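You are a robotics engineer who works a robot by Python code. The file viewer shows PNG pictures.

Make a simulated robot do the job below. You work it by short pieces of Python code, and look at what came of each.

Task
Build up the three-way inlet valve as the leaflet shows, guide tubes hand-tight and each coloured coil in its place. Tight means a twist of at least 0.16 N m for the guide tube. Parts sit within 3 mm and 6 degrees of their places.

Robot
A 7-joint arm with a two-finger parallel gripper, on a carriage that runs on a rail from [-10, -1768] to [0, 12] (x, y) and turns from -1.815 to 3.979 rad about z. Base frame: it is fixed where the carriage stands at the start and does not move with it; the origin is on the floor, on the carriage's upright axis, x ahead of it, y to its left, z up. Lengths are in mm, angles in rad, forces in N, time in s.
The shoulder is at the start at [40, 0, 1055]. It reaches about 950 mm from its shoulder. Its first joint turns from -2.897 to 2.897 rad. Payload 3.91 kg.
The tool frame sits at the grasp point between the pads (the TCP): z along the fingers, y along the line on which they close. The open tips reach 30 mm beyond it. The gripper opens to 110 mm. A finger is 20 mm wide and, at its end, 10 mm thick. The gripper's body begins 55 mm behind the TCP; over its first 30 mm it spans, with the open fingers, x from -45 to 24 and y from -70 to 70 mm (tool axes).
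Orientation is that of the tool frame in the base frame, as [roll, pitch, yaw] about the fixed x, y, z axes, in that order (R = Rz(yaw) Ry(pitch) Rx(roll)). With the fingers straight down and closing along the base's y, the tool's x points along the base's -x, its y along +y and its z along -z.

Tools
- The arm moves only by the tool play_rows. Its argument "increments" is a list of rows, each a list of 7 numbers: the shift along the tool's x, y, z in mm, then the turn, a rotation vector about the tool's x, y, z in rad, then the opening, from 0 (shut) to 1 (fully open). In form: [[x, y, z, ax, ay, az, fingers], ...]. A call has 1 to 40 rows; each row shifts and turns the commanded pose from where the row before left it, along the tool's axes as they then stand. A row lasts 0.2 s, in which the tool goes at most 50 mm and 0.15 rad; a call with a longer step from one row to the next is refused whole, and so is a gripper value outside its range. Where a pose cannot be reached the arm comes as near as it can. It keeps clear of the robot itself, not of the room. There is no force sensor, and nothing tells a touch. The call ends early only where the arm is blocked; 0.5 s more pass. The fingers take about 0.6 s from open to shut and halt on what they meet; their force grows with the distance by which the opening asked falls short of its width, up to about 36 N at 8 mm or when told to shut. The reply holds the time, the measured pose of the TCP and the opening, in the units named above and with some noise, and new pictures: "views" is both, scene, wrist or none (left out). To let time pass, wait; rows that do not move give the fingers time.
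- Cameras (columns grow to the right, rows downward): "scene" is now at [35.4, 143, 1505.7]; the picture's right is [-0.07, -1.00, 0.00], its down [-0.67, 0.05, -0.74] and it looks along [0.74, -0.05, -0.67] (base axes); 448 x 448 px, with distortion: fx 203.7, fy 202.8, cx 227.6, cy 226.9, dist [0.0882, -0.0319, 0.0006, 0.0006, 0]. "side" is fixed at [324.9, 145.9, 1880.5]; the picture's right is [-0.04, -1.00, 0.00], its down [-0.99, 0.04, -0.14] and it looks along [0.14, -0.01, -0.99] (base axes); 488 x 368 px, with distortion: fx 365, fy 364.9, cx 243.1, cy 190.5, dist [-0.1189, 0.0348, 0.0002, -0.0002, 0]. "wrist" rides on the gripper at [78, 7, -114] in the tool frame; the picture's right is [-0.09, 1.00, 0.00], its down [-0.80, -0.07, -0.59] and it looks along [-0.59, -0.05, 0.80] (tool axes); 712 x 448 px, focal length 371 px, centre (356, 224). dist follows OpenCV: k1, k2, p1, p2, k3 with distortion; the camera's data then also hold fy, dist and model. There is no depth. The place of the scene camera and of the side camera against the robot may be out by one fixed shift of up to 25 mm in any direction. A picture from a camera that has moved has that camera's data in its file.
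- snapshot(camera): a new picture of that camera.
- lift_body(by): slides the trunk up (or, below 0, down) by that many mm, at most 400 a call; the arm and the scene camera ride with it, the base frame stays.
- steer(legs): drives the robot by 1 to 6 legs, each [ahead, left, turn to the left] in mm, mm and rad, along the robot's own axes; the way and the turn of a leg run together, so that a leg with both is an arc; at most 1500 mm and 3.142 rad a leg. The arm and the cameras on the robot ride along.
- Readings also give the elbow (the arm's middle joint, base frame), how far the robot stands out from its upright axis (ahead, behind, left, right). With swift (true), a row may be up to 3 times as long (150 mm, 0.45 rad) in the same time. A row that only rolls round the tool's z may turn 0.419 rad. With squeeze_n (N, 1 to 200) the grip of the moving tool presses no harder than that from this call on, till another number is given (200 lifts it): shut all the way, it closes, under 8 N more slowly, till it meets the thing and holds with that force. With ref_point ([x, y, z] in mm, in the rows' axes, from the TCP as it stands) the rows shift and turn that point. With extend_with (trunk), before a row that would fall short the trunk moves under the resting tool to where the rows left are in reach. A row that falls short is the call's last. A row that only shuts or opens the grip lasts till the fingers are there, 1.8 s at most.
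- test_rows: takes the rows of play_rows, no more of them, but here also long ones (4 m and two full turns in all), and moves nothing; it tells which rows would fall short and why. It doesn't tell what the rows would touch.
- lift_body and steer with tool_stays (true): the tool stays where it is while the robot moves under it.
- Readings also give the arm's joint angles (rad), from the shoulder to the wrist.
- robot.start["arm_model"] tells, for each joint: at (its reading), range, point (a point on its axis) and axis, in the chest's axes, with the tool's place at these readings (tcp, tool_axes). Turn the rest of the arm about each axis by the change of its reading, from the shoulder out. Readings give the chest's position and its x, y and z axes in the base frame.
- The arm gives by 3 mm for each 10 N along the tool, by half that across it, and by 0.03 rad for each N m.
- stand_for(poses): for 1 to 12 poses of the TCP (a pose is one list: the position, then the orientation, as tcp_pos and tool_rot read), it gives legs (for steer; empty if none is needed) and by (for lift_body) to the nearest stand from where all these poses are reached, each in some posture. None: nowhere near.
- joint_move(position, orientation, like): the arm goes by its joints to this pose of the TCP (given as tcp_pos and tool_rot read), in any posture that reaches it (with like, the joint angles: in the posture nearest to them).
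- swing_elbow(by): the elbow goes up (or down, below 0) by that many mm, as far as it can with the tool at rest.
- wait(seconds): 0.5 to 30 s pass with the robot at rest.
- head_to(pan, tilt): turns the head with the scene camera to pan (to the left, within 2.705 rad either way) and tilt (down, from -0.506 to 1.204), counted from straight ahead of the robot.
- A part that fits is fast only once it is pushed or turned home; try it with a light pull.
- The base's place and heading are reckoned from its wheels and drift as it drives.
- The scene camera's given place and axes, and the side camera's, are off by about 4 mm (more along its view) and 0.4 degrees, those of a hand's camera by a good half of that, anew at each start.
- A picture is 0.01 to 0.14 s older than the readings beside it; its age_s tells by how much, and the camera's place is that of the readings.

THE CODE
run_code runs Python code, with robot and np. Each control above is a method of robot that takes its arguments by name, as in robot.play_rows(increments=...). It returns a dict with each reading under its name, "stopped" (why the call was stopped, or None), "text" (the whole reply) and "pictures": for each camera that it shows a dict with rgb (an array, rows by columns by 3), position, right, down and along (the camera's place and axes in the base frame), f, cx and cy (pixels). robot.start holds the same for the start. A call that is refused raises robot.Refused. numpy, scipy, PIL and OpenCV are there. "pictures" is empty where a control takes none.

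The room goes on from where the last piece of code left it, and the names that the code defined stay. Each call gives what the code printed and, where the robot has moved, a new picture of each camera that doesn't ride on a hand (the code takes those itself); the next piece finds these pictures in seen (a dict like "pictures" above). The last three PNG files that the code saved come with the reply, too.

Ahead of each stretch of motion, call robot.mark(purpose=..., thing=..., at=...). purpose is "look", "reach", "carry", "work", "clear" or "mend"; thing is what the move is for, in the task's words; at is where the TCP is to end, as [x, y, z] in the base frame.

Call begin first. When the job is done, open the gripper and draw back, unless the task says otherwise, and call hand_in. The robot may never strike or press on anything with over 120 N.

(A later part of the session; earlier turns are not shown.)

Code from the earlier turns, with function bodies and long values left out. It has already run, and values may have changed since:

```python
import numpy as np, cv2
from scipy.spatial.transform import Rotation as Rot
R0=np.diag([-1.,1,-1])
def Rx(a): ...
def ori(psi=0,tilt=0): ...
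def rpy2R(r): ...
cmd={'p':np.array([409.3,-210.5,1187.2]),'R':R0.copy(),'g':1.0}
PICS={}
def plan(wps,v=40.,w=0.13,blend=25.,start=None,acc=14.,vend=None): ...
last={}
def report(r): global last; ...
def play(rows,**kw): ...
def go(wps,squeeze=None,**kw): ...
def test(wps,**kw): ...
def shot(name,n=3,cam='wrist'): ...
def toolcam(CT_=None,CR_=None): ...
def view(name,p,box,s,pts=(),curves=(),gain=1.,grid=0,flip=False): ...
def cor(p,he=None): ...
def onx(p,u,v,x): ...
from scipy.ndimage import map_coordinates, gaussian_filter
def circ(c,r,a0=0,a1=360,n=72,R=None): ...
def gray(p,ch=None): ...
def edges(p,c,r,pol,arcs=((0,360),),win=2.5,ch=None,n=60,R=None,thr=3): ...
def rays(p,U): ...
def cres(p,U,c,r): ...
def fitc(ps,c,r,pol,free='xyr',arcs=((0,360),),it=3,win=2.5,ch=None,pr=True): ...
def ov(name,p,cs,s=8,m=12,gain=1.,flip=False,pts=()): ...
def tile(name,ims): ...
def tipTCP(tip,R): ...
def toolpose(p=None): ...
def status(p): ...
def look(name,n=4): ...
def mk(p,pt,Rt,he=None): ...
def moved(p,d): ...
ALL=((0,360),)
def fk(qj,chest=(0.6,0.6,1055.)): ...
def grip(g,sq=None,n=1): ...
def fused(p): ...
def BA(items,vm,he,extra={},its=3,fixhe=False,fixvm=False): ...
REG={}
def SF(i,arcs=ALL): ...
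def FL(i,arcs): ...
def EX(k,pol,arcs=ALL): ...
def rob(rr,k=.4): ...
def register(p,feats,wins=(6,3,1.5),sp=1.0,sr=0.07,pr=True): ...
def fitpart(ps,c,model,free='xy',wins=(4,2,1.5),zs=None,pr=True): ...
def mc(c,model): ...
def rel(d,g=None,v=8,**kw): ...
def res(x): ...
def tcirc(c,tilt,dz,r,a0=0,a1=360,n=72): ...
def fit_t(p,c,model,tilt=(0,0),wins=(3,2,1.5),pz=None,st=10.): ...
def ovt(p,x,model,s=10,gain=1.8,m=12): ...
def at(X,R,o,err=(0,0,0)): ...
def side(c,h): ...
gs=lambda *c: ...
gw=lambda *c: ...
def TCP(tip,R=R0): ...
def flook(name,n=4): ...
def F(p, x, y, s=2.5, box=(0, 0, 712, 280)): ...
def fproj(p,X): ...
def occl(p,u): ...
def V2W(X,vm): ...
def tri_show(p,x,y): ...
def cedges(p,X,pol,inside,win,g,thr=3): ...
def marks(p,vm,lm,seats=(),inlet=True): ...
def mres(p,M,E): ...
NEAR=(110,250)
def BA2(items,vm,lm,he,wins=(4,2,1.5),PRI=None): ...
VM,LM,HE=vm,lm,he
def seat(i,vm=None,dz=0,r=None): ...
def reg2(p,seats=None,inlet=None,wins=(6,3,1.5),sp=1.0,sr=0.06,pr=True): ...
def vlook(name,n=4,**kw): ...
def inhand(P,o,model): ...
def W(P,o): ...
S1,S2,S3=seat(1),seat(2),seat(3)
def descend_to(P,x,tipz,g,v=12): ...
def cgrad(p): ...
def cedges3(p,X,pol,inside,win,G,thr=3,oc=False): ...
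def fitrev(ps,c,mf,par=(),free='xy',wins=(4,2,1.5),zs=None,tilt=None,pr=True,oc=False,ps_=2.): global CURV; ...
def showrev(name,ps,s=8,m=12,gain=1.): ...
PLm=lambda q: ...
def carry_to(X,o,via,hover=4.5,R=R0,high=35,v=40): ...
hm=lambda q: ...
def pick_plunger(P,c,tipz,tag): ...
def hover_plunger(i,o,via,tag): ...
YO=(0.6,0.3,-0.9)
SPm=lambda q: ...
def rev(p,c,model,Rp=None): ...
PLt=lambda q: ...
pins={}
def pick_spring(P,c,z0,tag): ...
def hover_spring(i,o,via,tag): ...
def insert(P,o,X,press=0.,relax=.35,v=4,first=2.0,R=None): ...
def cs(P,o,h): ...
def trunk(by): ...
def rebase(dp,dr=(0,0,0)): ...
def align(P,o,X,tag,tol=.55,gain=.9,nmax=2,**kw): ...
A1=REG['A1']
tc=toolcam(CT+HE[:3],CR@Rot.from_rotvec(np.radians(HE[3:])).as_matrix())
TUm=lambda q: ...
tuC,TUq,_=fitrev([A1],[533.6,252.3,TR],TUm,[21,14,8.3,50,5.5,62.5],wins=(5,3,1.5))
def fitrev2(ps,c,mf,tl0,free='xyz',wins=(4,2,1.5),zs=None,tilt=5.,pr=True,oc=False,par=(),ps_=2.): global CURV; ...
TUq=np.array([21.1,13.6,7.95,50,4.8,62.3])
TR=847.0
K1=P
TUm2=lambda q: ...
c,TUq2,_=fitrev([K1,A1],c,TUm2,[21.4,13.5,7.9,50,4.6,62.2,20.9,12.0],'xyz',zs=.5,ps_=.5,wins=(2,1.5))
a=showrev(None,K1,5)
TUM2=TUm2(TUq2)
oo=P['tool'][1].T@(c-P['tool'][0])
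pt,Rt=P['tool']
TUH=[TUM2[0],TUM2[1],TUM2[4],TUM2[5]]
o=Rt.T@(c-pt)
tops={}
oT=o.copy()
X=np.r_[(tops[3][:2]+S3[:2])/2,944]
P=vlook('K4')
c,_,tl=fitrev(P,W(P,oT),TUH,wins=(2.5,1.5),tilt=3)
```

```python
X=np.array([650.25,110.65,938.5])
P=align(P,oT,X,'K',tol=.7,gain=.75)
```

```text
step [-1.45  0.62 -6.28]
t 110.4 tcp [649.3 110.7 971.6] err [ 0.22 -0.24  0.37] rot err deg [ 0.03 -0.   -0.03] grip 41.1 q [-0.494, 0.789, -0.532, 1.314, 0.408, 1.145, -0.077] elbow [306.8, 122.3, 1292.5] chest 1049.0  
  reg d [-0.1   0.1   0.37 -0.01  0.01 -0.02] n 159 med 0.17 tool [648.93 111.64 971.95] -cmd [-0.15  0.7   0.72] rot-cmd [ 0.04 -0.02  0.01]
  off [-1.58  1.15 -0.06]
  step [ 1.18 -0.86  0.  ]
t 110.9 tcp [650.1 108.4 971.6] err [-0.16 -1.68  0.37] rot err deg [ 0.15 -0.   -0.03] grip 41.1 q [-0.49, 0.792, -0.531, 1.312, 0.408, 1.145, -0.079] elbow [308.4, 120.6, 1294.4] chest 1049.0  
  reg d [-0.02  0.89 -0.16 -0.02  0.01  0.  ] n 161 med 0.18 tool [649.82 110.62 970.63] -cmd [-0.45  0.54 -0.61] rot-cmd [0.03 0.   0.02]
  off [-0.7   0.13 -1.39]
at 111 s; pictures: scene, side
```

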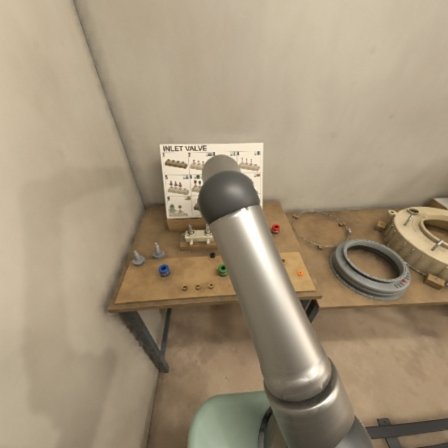

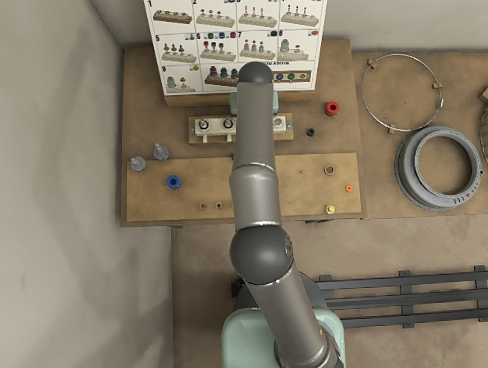

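```python
EM=np.array([-0.15,0.45,-0.5])
def aimcmd(P,o,X,keep=.35,R=None):
    """command that should bring point o to X in a slow move"""
    pt,Rt=P['tool']; e=pt-cmd['p']; en=EM+keep*(e-EM)
    return np.array(X,float)-Rt@o-en
def slow(P,o,X,v=4,first=1.2,keep=.35):
    t=aimcmd(P,o,X,keep); dz=t[2]-cmd['p'][2]; print('  move',t-cmd['p'])
    if dz<-2*first: go([(np.r_[t[:2],cmd['p'][2]-first],None,None),(t,None,None)],v=v,blend=1.)
    else: go([(t,None,None)],v=v)
def tubecheck(P,o,name=None):
    c,_,tl=fitrev(P,W(P,o),TUH,wins=(2.5,1.5),tilt=3); print('  model',W(P,o))
    if name: view(name,P,(240,40,480,270),4,curves=CURV[0],flip=True)
    return c,tl
slow(P,oT,[650.3,110.6,928],v=3)
SEATS=[(1,NEAR),(2,NEAR)]
P=vlook('K5'); tubecheck(P,oT,'a.png');
```

```text
move [ 0.56 -0.12 -9.18]
t 112.0 tcp [650.  109.9 962.4] err [-0.82 -0.06  0.35] rot err deg [ 0.15 -0.06 -0.03] grip 41.1 q [-0.489, 0.803, -0.525, 1.318, 0.412, 1.127, -0.08] elbow [310.5, 121.2, 1290.9] chest 1049.0  
  reg d [ 0.21 -0.28  0.51 -0.02  0.01 -0.02] n 153 med 0.18 tool [650.35 110.6  962.15] -cmd [-0.47  0.63  0.09] rot-cmd [ 0.06 -0.02  0.01]
  rev [649.82 110.71 928.63] tilt [ 0.56 -0.01] par [] n 46 med 0.22 +- [0.25 0.21 0.74 0.4 ]
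  model [650.1  110.76 928.63]
at 112 s; pictures: scene, side, a.png
```

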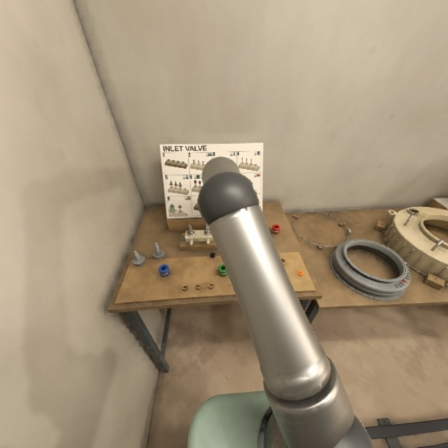

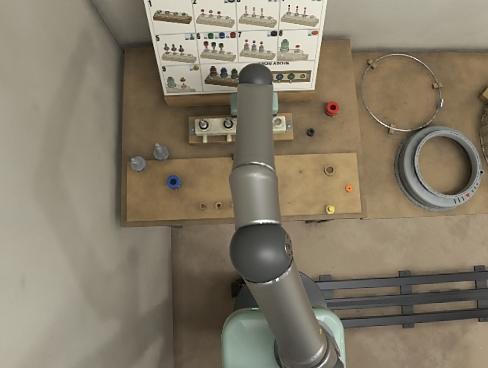

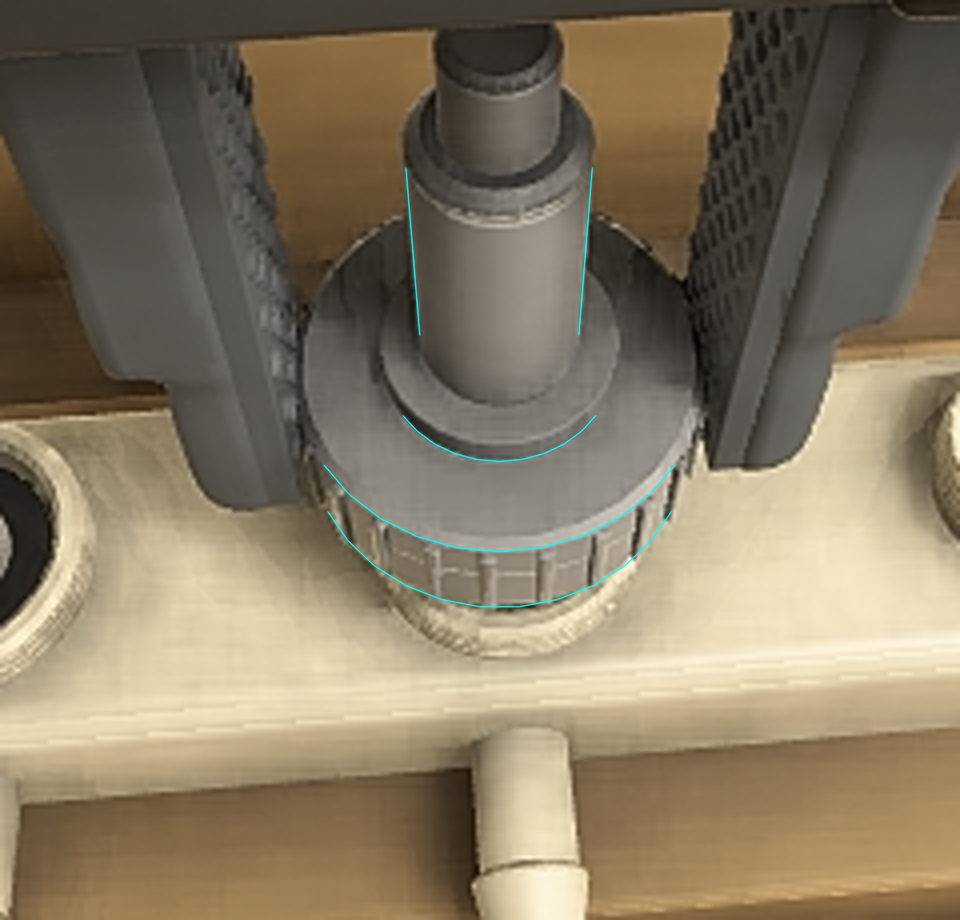

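```python
slow(P,oT,[650.3,110.35,912],v=4)
P=vlook('K6'); tubecheck(P,oT,'a.png');
```

```text
move [ -0.01  -0.29 -16.25]
t 113.5 tcp [650.7 109.3 945.3] err [-0.11 -0.37 -0.51] rot err deg [ 0.15 -0.   -0.03] grip 41.1 q [-0.482, 0.822, -0.515, 1.332, 0.419, 1.094, -0.087] elbow [314.6, 123.7, 1284.1] chest 1049.0  
  reg d [-0.21  0.49 -0.11 -0.02  0.01 -0.  ] n 153 med 0.17 tool [650.67 110.2  944.77] -cmd [-0.14  0.53 -1.04] rot-cmd [ 0.05 -0.02 -0.  ]
  rev [650.81 110.13 911.26] tilt [-1.34 -0.49] par [] n 43 med 0.20 +- [0.3  0.24 0.89 0.46]
  model [650.42 110.37 911.26]
at 114 s; pictures: scene, side, a.png
```

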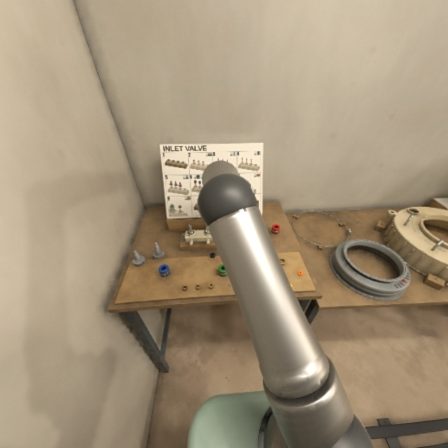

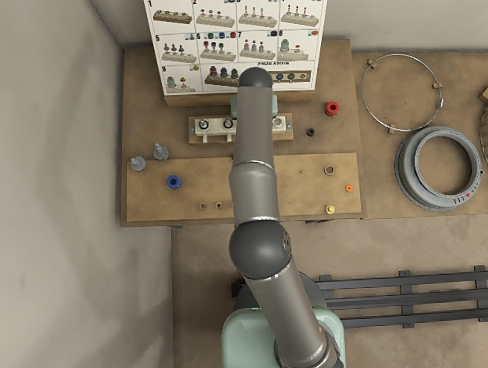

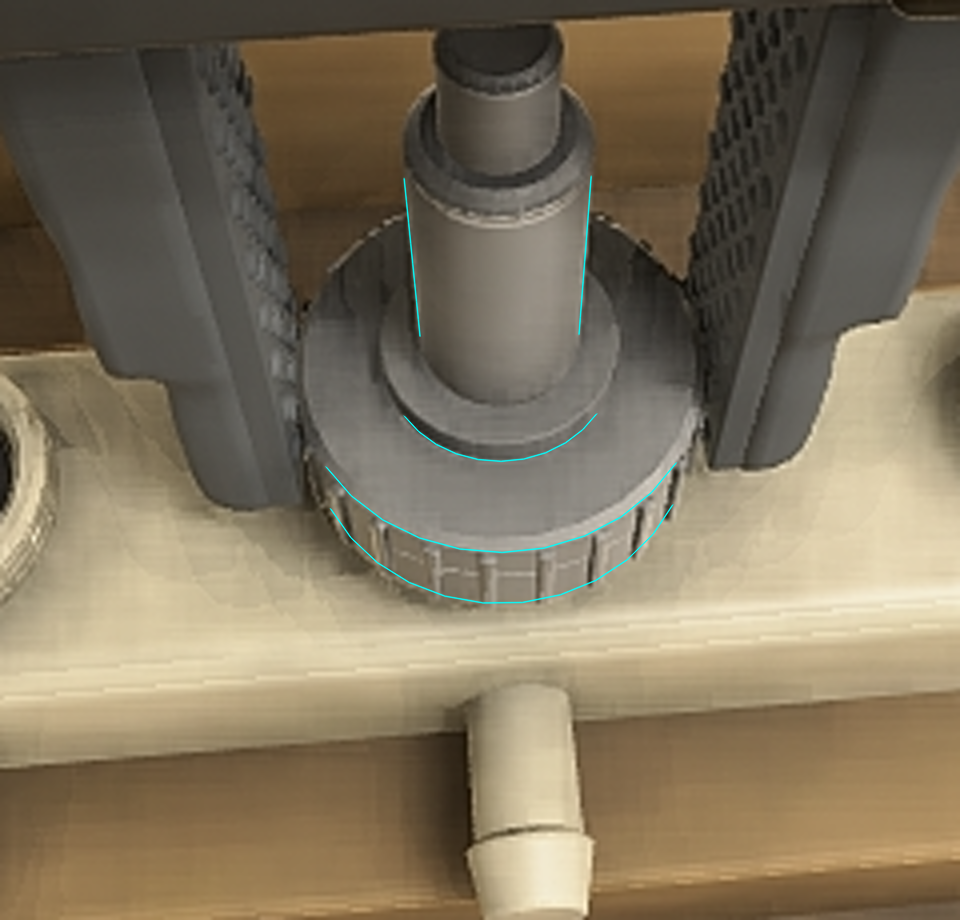

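```python
slow(P,oT,[650.35,110.1,902.5],v=3)
P=vlook('K7'); tubecheck(P,oT,'a.png');
```

```text
move [-0.06 -0.21 -9.1 ]
t 114.6 tcp [651.4 109.7 939.1] err [0.65 0.24 2.4 ] rot err deg [ 0.15 -0.06 -0.03] grip 41.1 q [-0.48, 0.829, -0.511, 1.337, 0.422, 1.082, -0.089] elbow [317.7, 122.9, 1282.1] chest 1049.1  
  reg d [-0.24  0.1   0.94 -0.01  0.   -0.01] n 150 med 0.17 tool [650.6  109.86 939.26] -cmd [-0.15  0.4   2.56] rot-cmd [ 0.07 -0.04 -0.02]
  rev [650.77 109.82 905.75] tilt [-1.09 -0.39] par [] n 46 med 0.16 +- [0.23 0.22 0.72 0.42]
  model [650.36 110.03 905.75]
at 115 s; pictures: scene, side, a.png
```

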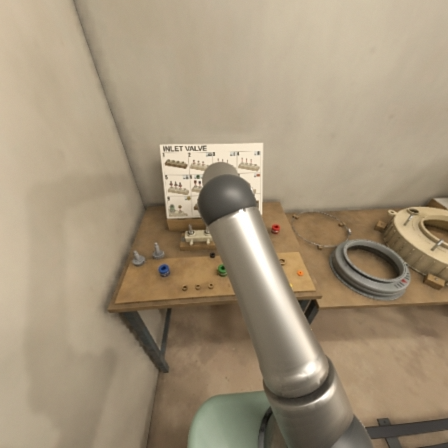

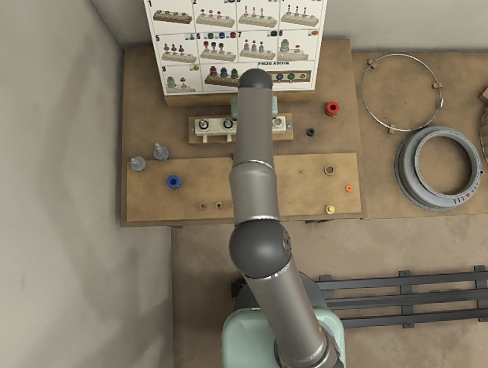

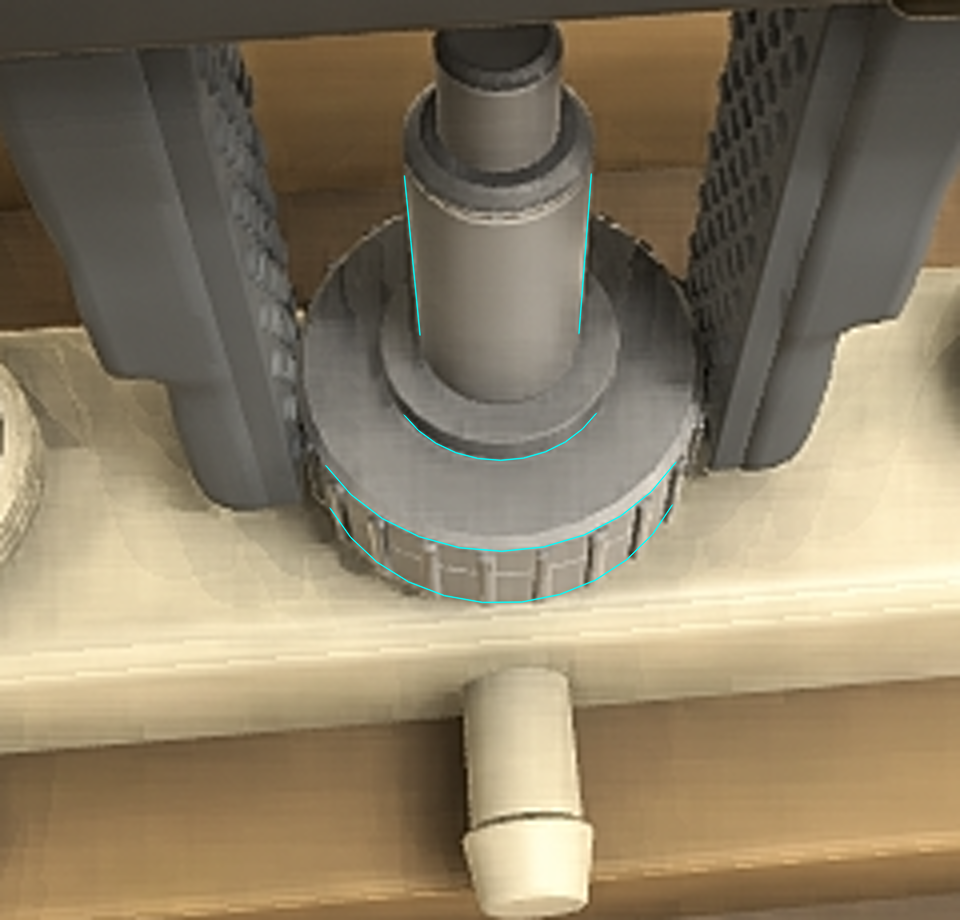

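```python
def psi_now():
    x=cmd['R'][:,0]; return np.degrees(np.arctan2(-x[1],-x[0]))
def turn(deg,dz=0,g=None,w=0.145,o=None,sq=None):
    """clockwise from above by deg (+), about the part's axis"""
    g=cmd['g'] if g is None else g
    n=max(int(np.ceil(abs(np.radians(deg))/w)),1)
    if n>2:
        n+=1; wt=np.ones(n); wt[0]=wt[-1]=.5
    else: wt=np.ones(n)
    wt/=wt.sum(); rows=[]
    for t in wt:
        a=np.radians(deg)*t; d=np.zeros(3)
        if o is not None:
            oo=np.array([o[0],o[1],0]); d=oo-Rot.from_rotvec([0,0,a]).as_matrix()@oo
        rows.append([float(d[0]),float(d[1]),float(-dz*t),0,0,float(a),g])
    return play(rows,**({'squeeze_n':sq} if sq else {}))
robot.mark(purpose='work',thing='guide tube',at=list(cmd['p']))
turn(75,0,o=oT)
P=vlook('K8'); print('psi',psi_now(),'bottom',W(P,oT))
view('a.png',P,(0,0,712,280),2.5,flip=True,curves=[fproj(P,m[0]) for m in marks(P,VM,LM,SEATS)]);
```

```text
t 117.1 tcp [650.3 109.1 939.5] err [-0.13 -0.2   2.8 ] rot err deg [ 0.3  -0.01  0.31] grip 41.1 q [-0.616, 0.908, -0.77, 1.339, 0.649, 1.15, 1.08] elbow [313.9, 157.4, 1262.7] chest 1050.3  
  reg d [ 0.92 -0.61 -1.43  0.   -0.01  0.01] n 23 med 0.31 tool [651.59 108.8  936.74] -cmd [ 1.17 -0.5   0.03] rot-cmd [ 0.21 -0.02  0.29]
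psi -75.00000000000001 bottom [651.66 109.21 903.22]
at 117 s; pictures: scene, side, a.png
```

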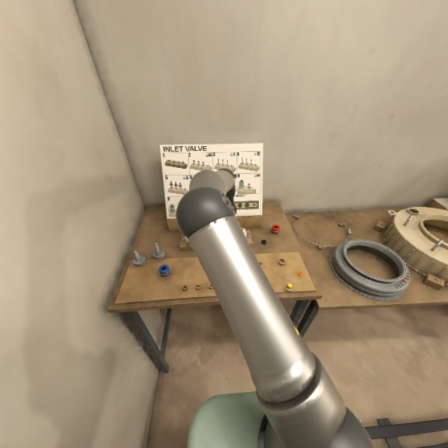

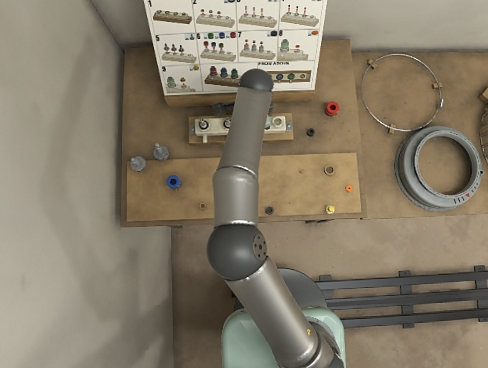

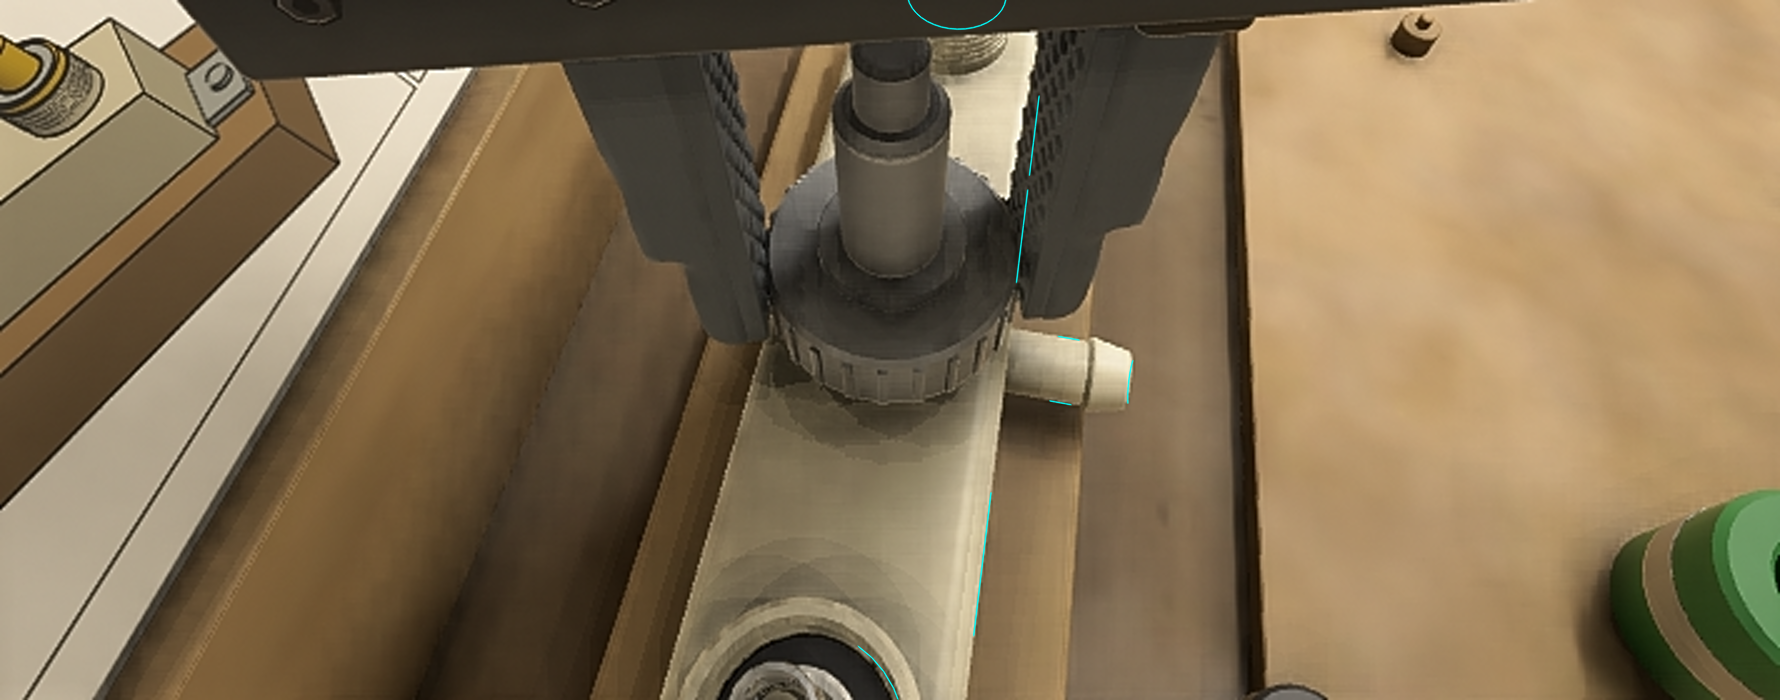

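```python
print(robot.test_rows(increments=[[0,0,0,0,0,float(np.radians(15)),0]]*7)['text'])
turn(95,-0.6,o=oT)
P=flook('K9'); print('psi',psi_now(),'bottom',W(P,oT))
view('a.png',P,(0,0,712,280),2.5,flip=True)
def knurl(P,name=None):
    return view(name,P,(300,95,410,160),7,flip=True,gain=1.3)
tile('b.png',[knurl(REG['K7']),knurl(P)])
```

```text
every row is in reach
t 120.1 tcp [650.3 109.5 938.2] err [ 0.1  -0.18  2.1 ] rot err deg [ 0.02  0.06 -0.15] grip 41.0 q [-0.742, 1.044, -1.068, 1.337, 0.915, 1.281, 2.613] elbow [310.2, 204.4, 1227.8] chest 1049.2  
  fused-cmd [ 0.17 -0.06  1.55] [ 0.11  0.07 -0.12]
psi -169.99999999999997 bottom [650.62 109.59 904.14]
at 120 s; pictures: scene, side, a.png, b.png
```

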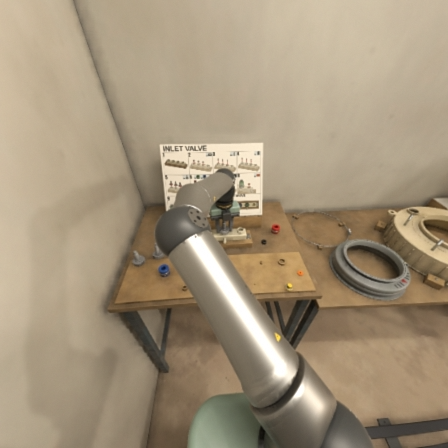

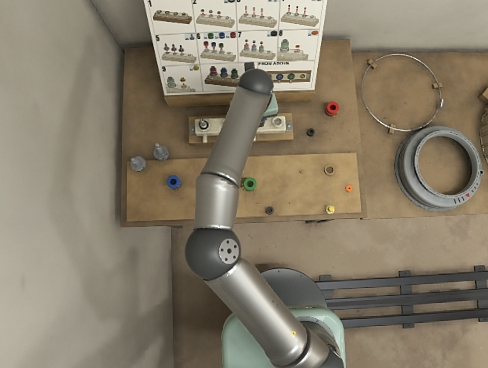

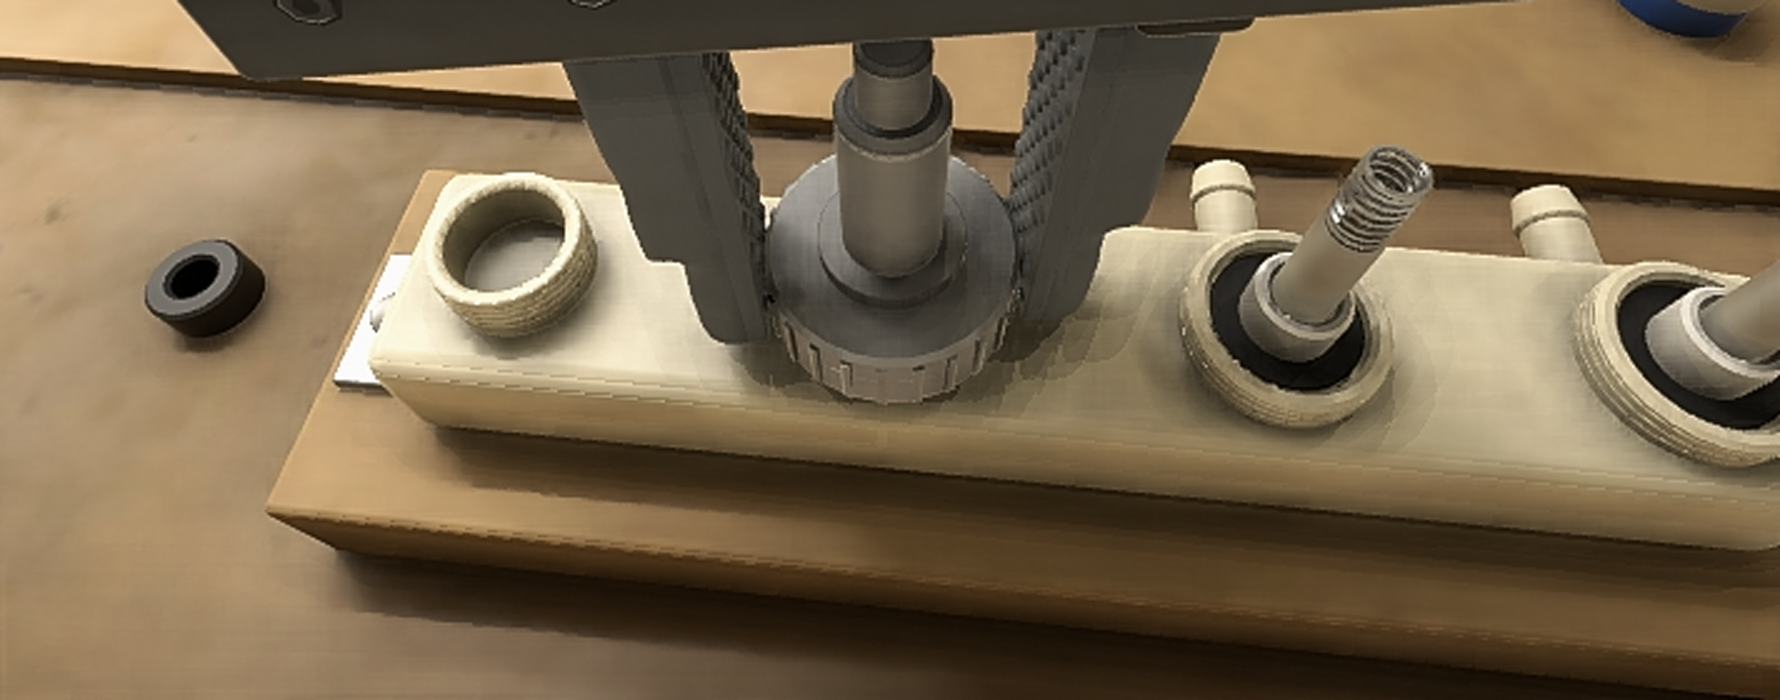

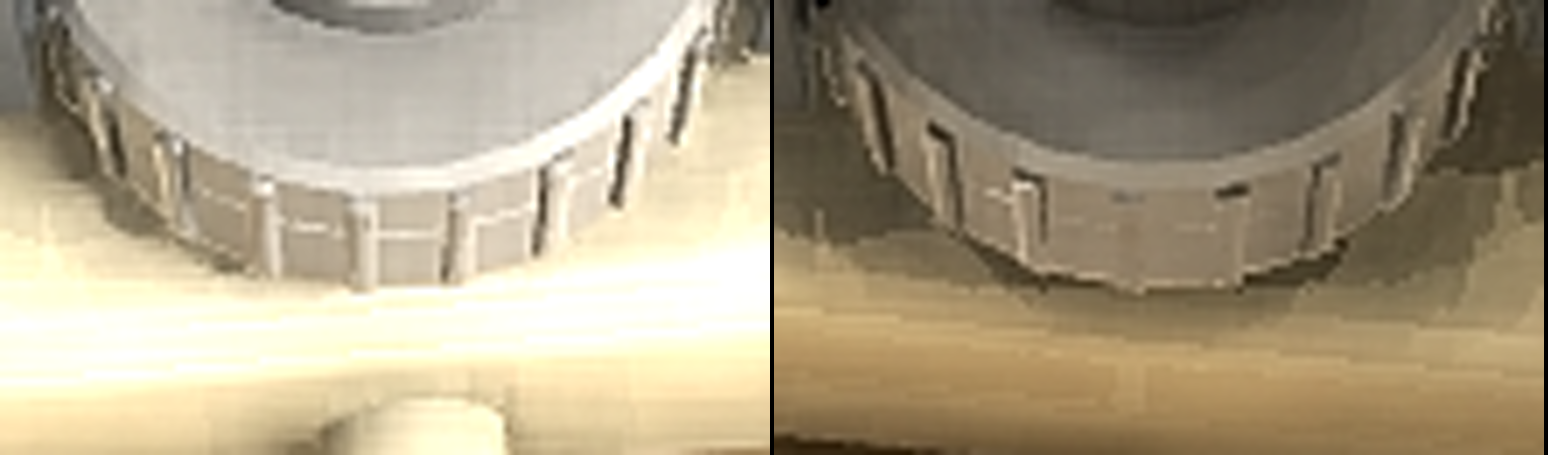

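```python
def inlet(): return np.r_[V2W([0,LM[6],LM[7]],VM)[0],LM[8]]
q=register(P,[(inlet(),1,ALL),(seat(2),1,((-70,70),)),(seat(1),1,((-110,-30),))],wins=(5,3,1.5))
c,_,tl=fitrev(q,W(q,oT),TUH[1:],wins=(2.5,1.5),tilt=3); print(W(q,oT),S3)
view('a.png',q,(0,60,712,260),2.5,flip=True,curves=[fproj(q,circ(c[:3],c[3])) for c in (inlet(),seat(2),seat(1))]+CURV[0]);
```

```text
reg d [-0.18  0.35  0.03  0.01 -0.01  0.03] n [60, 20, 13] med 0.21 tool [650.2  109.97 937.68] -cmd [-0.    0.29  1.58] rot-cmd [ 0.12  0.06 -0.09]
  rev [649.68 109.77 904.17] tilt [ 1.31 -0.31] par [] n 39 med 0.19 +- [0.63 0.25 1.73 0.45]
[650.45 109.95 904.17] [650.35 109.99 906.39  13.41]
at 120 s; pictures: a.png
```

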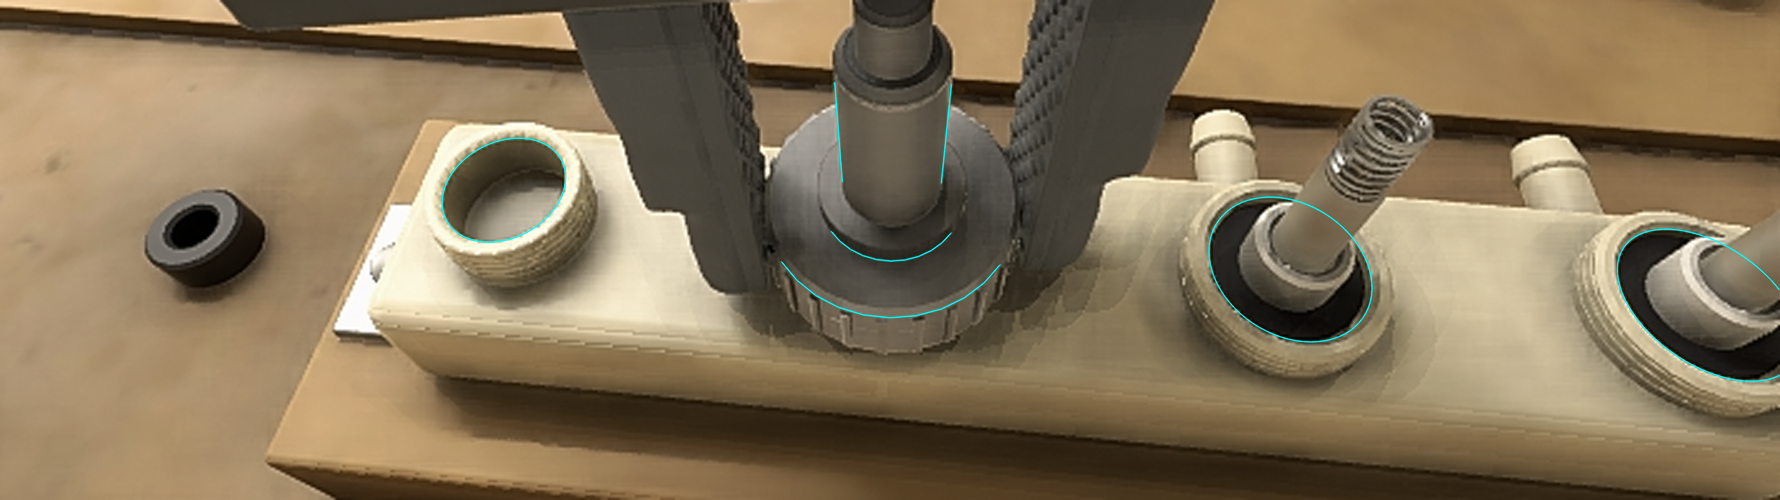

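```python
def knurlprof(P,o):
    """darkness profile round the nut's top edge zone, in the tool frame"""
    g=gray(P); a=np.radians(np.arange(-55,55,.25)); prof=0
    for zz in (4,6,8,10):
        X=np.c_[o[0]+21.3*np.cos(a),o[1]+21.3*np.sin(a),0*a+o[2]-zz]; U=fproj(tc,X); prof=prof+map_coordinates(g,[U[:,1],U[:,0]],order=1)
    prof=prof/4; hp=abs(np.gradient(gaussian_filter(prof,1.5)))
    z=(hp*np.hanning(len(a))*np.exp(-1j*24*a)).sum()
    return -np.degrees(np.angle(z))/24, abs(z)/(hp*np.hanning(len(a))).sum()
for k in ('K3','K4','K5','K6','K7','K8','K9'): print(k,knurlprof(PICS[k],oT))
def swing(deg,g,w=0.40):
    n=int(np.ceil(abs(np.radians(deg))/w))+1; wt=np.ones(n); wt[0]=wt[-1]=.5; wt/=wt.sum()
    return [[0,0,0,0,0,float(np.radians(deg)*t),g] for t in wt]
rows=[[0,0,0,0,0,0,0.5]]+swing(-335,0.5)
print(robot.test_rows(increments=rows)['text'])
```

```text
K3 (np.float64(-6.868070045384261), np.float64(0.5343985349794612))
K4 (np.float64(-6.260823016083214), np.float64(0.5979410670187156))
K5 (np.float64(-6.290703803570815), np.float64(0.592141924604691))
K6 (np.float64(-6.3398108034489615), np.float64(0.5881423620256984))
K7 (np.float64(-5.869089306412559), np.float64(0.5272948423122835))
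K8 (np.float64(-5.583434791475553), np.float64(0.4220968381246053))
K9 (np.float64(-5.750365596873377), np.float64(0.42028664881886696))
every row is in reach
at 120 s; pictures: scene, side
```

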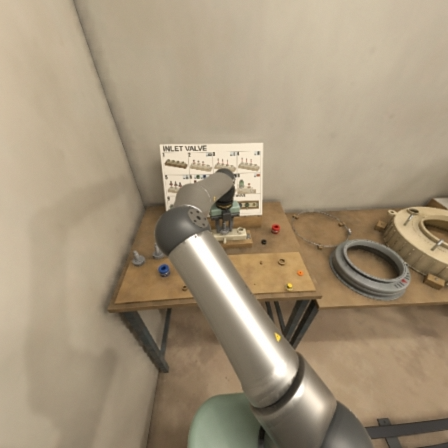

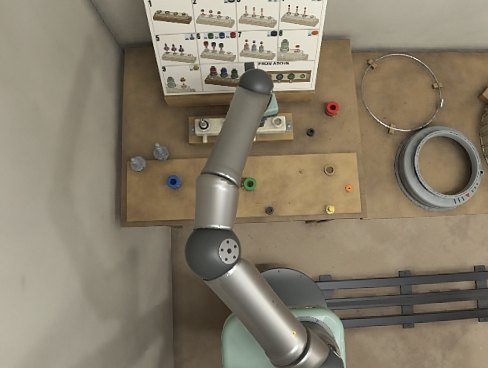

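```python
robot.mark(purpose='work',thing='guide tube',at=list(cmd['p']))
play([[0,0,0,0,0,0,0.5]]+swing(-330,0.5))
P=flook('K10')
def regback(P,i):
    fe=[(inlet(),1,ALL)] if i==3 else []
    for j in FREE:
        if j!=i: fe.append((seat(j),1,((-70,70),)))
    return register(P,fe,wins=(5,3,1.5))
FREE=[1,2]
q=regback(P,3)
c,_,tl=fitrev(q,[S3[0],S3[1],904.2],TUM2[1:-1],free='xyz',wins=(3,1.5),zs=1); oo=q['tool'][1].T@(c-q['tool'][0]); print('in tool',oo,knurlprof(q,oo))
view('a.png',q,(0,0,712,280),2.5,flip=True,curves=CURV[0]);
```

```text
t 124.1 tcp [652.5 108.4 935.9] err [ 2.3  -1.28 -0.2 ] rot err deg [ 0.23 -0.14 -0.05] grip 54.9 q [-0.113, 0.777, 0.101, 1.339, -0.079, 1.028, -2.566] elbow [331.1, 38.2, 1293.6] chest 1049.7  
  fused-cmd [ 1.04 -1.09  0.13] [ 0.18 -0.09 -0.05]
  reg d [ 0.2   0.84 -0.2   0.   -0.01 -0.02] n [59, 23, 16] med 0.17 tool [651.44 109.43 936.04] -cmd [ 1.24 -0.25 -0.07] rot-cmd [ 0.18 -0.1  -0.07]
  rev [650.18 109.97 904.08] tilt [0. 0.] par [] n 40 med 0.41 +- [0.29 0.15 0.66]
in tool [-1.39  0.03 31.96] (np.float64(-4.632434490597397), np.float64(0.4956309749778135))
at 124 s; pictures: scene, side, a.png
```

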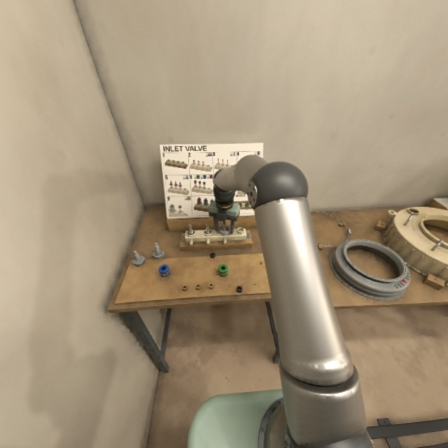

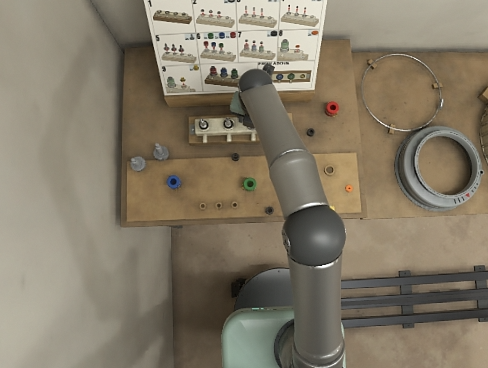

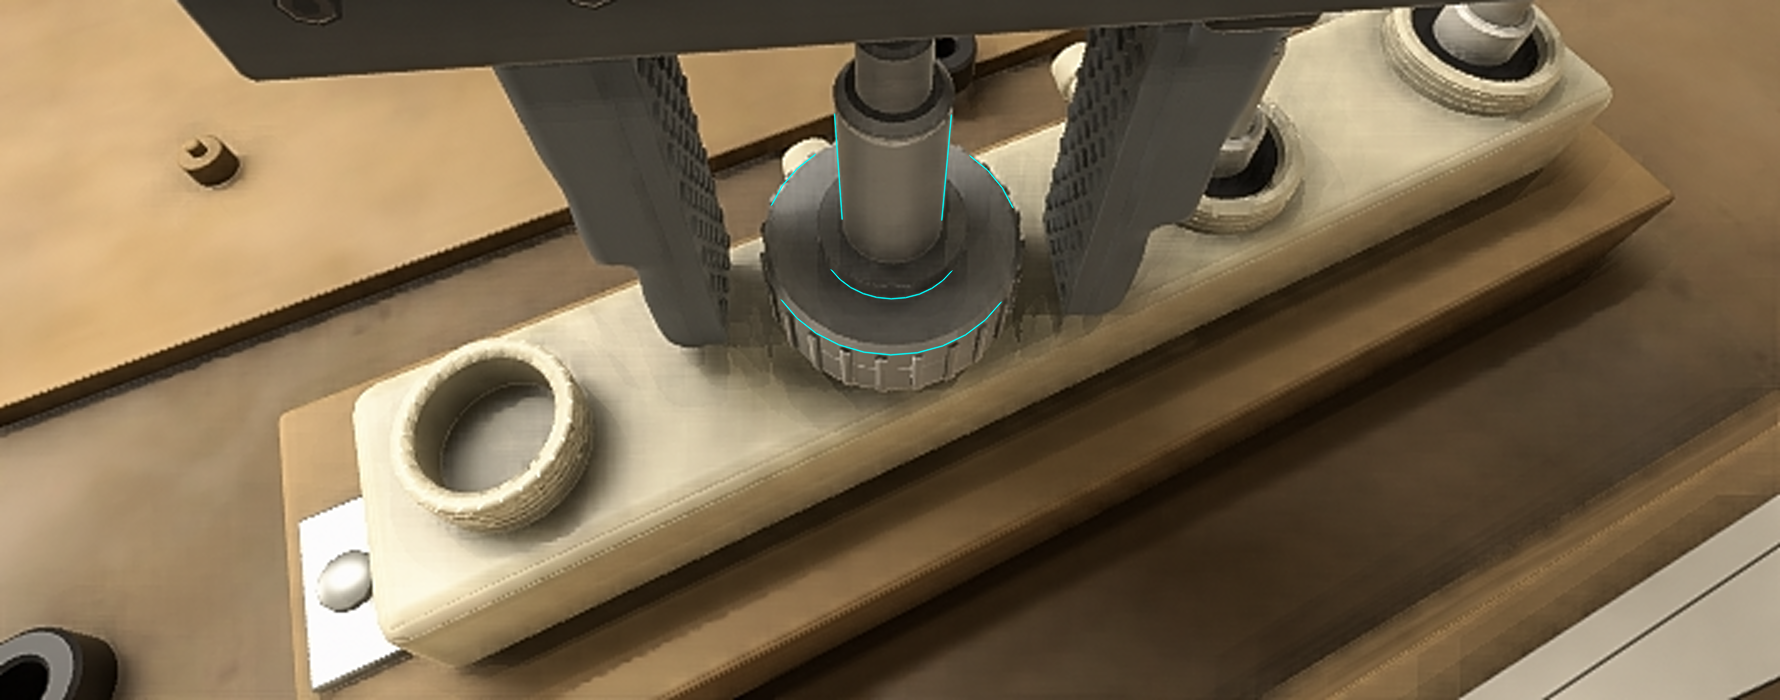

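```python
d=cmd['R'].T@np.array([-0.6,0.1,0.3])
play([[float(d[0]),float(d[1]),float(d[2]),0,0,0,0.45],[0,0,0,0,0,0,0]],squeeze_n=15)
def tube_in_tool(P,oz):
    pt,Rt=P['tool']; c,_,_=fitrev(P,pt+Rt@[0,0,oz],TUH[1:],wins=(4,2,1.5),pr=False); return Rt.T@(c-pt)
P=flook('K11'); oT=tube_in_tool(P,32.3); ph0=knurlprof(P,oT); print(oT,ph0)
PITCH=3.3
def stroke(deg,tag,o):
    turn(deg,-PITCH*deg/360,o=o*.5)
    P=flook(tag); o2=tube_in_tool(P,o[2]); ph=knurlprof(P,o2); print('  psi %.0f'%psi_now(),'in tool',o2,'phase',np.round(ph,2),'bottom',W(P,o2))
    return P,ph
for k,dg in enumerate((80,80,60,55,55)):
    P,ph=stroke(dg,'K12_%d'%k,oT)
    if abs((ph[0]-ph0[0]+7.5)%15-7.5)>1.8: print('slip'); break
view('a.png',P,(0,0,712,280),2.5,flip=True);
```

```text
t 125.3 tcp [650.2 110.1 936. ] err [ 0.6   0.32 -0.4 ] rot err deg [ 0.12 -0.1  -0.17] grip 41.6 q [-0.115, 0.775, 0.101, 1.344, -0.08, 1.026, -2.562] elbow [331.2, 37.7, 1293.7] chest 1049.7  
  fused-cmd [ 0.22 -0.18 -0.28] [ 0.13 -0.05 -0.11]
[ 0.15  0.14 32.3 ] (np.float64(-4.57097588674934), np.float64(0.4893311955691628))
t 128.0 tcp [650.5 110.3 935.5] err [ 0.77  0.55 -0.17] rot err deg [ 0.33 -0.09 -0.44] grip 41.2 q [-0.305, 0.78, -0.211, 1.346, 0.18, 1.03, -1.328] elbow [322.0, 81.7, 1292.4] chest 1049.3  
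  fused-cmd [0.16 0.25 0.36] [ 0.3  -0.13 -0.34]
  psi 80 in tool [ 0.06  0.07 32.3 ] phase [-6.86  0.38] bottom [649.88 110.12 903.72]
slip
at 128 s; pictures: scene, side, a.png
```

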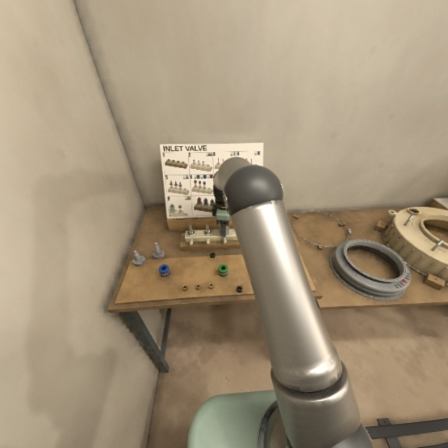

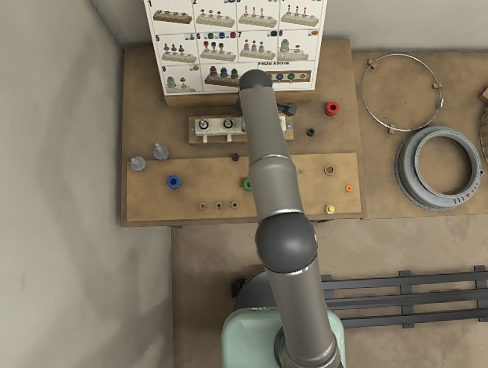

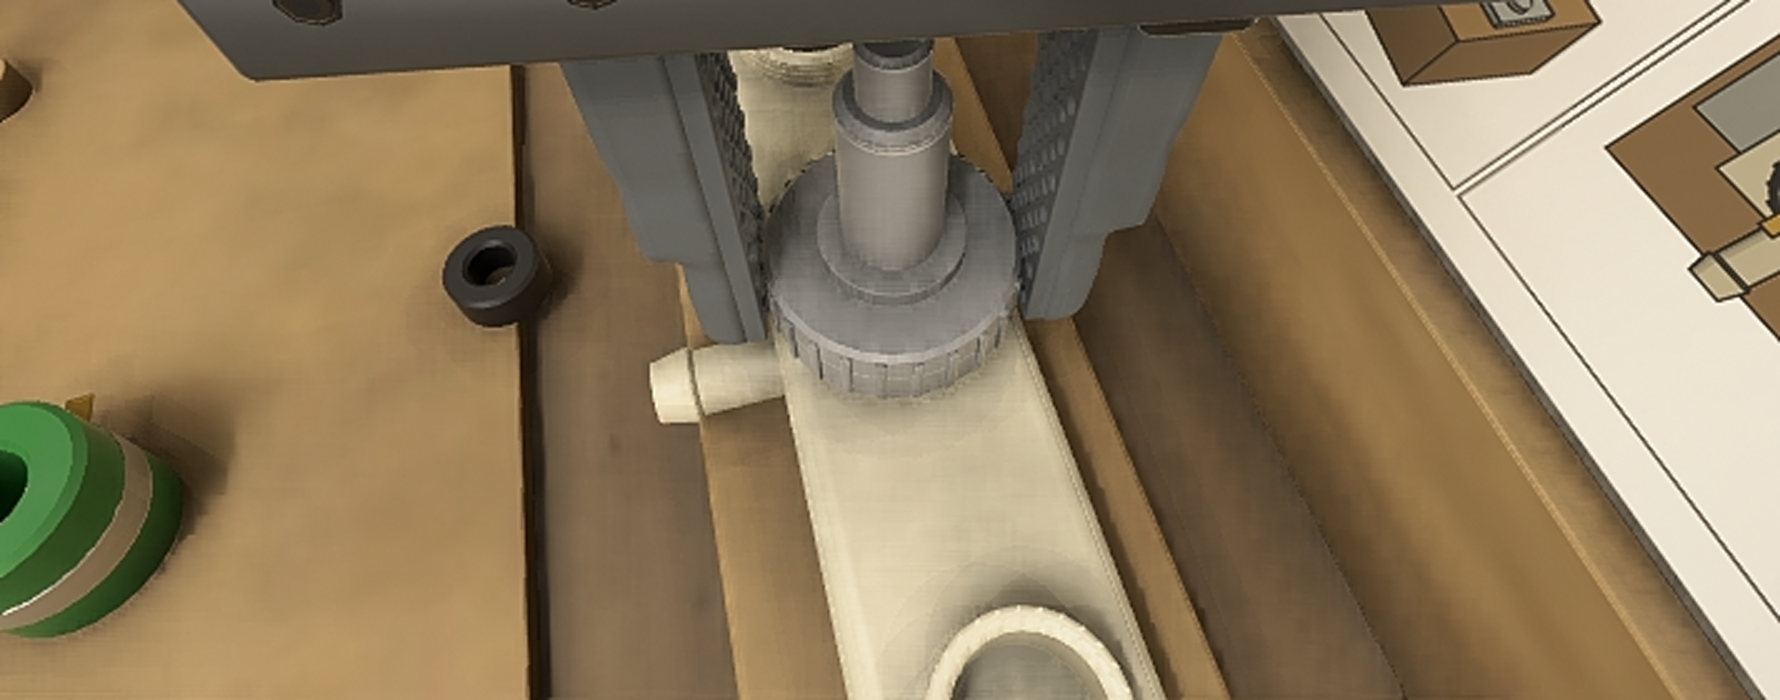

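```python
ph0=(-6.3,0)
for k,dg in enumerate((80,60,55,55)):
    P,ph=stroke(dg,'K13_%d'%k,oT)
    if k==0: REG['K13_0']=reg2(P); print('  bottom',W(REG['K13_0'],oT))
    if abs((ph[0]-ph0[0]+7.5)%15-7.5)>1.8 or last['grip_width']>41.45: print('slip'); break
view('a.png',P,(0,0,712,280),2.5,flip=True);
```

```text
t 130.5 tcp [651.1 109.1 936.2] err [ 1.38 -0.52  1.27] rot err deg [ 0.15 -0.12 -0.49] grip 41.2 q [-0.485, 0.833, -0.518, 1.344, 0.433, 1.075, -0.089] elbow [313.9, 124.6, 1279.3] chest 1049.4  
  fused-cmd [0.67 0.02 0.31] [ 0.15 -0.09 -0.41]
  psi 0 in tool [-0.21  0.07 32.3 ] phase [-5.07  0.52] bottom [650.65 109.79 902.94]
  reg d [ 0.15  0.2   0.08 -0.01 -0.01 -0.01] n 146 med 0.15 tool [650.54 109.83 935.33] -cmd [0.82 0.21 0.39] rot-cmd [ 0.15 -0.09 -0.42]
  bottom [650.45 110.05 903.03]
t 132.5 tcp [651.  108.8 935.8] err [ 1.37 -0.79  1.42] rot err deg [ 0.24  0.04 -0.25] grip 41.2 q [-0.595, 0.897, -0.733, 1.339, 0.62, 1.136, 0.843] elbow [313.2, 158.3, 1263.3] chest 1048.8  
  fused-cmd [ 1.25 -0.77  0.78] [ 0.22  0.02 -0.19]
  psi -60 in tool [-0.45  0.1  32.3 ] phase [-6.04  0.49] bottom [651.17 108.6  902.87]
t 134.5 tcp [649.8 109.  934.1] err [ 0.25 -0.65  0.22] rot err deg [ 0.17 -0.04 -0.37] grip 41.2 q [-0.686, 0.97, -0.918, 1.346, 0.784, 1.199, 1.717] elbow [314.0, 181.5, 1249.2] chest 1048.8  
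  fused-cmd [ 0.55 -0.37  0.45] [ 0.17 -0.07 -0.3 ]
  psi -115 in tool [-0.33  0.11 32.3 ] phase [-6.39  0.46] bottom [650.11 109.03 902.03]
t 136.4 tcp [649.9 109.2 933.7] err [ 0.34 -0.54  0.32] rot err deg [ 0.    0.18 -0.2 ] grip 41.2 q [-0.744, 1.054, -1.072, 1.337, 0.92, 1.281, 2.611] elbow [314.3, 206.1, 1219.1] chest 1049.3  
  fused-cmd [ 0.52 -0.34  0.4 ] [-0.04  0.22 -0.14]
  psi -170 in tool [-0.35  0.08 32.3 ] phase [-5.84  0.43] bottom [649.63 109.25 901.48]
at 136 s; pictures: scene, side, a.png
```

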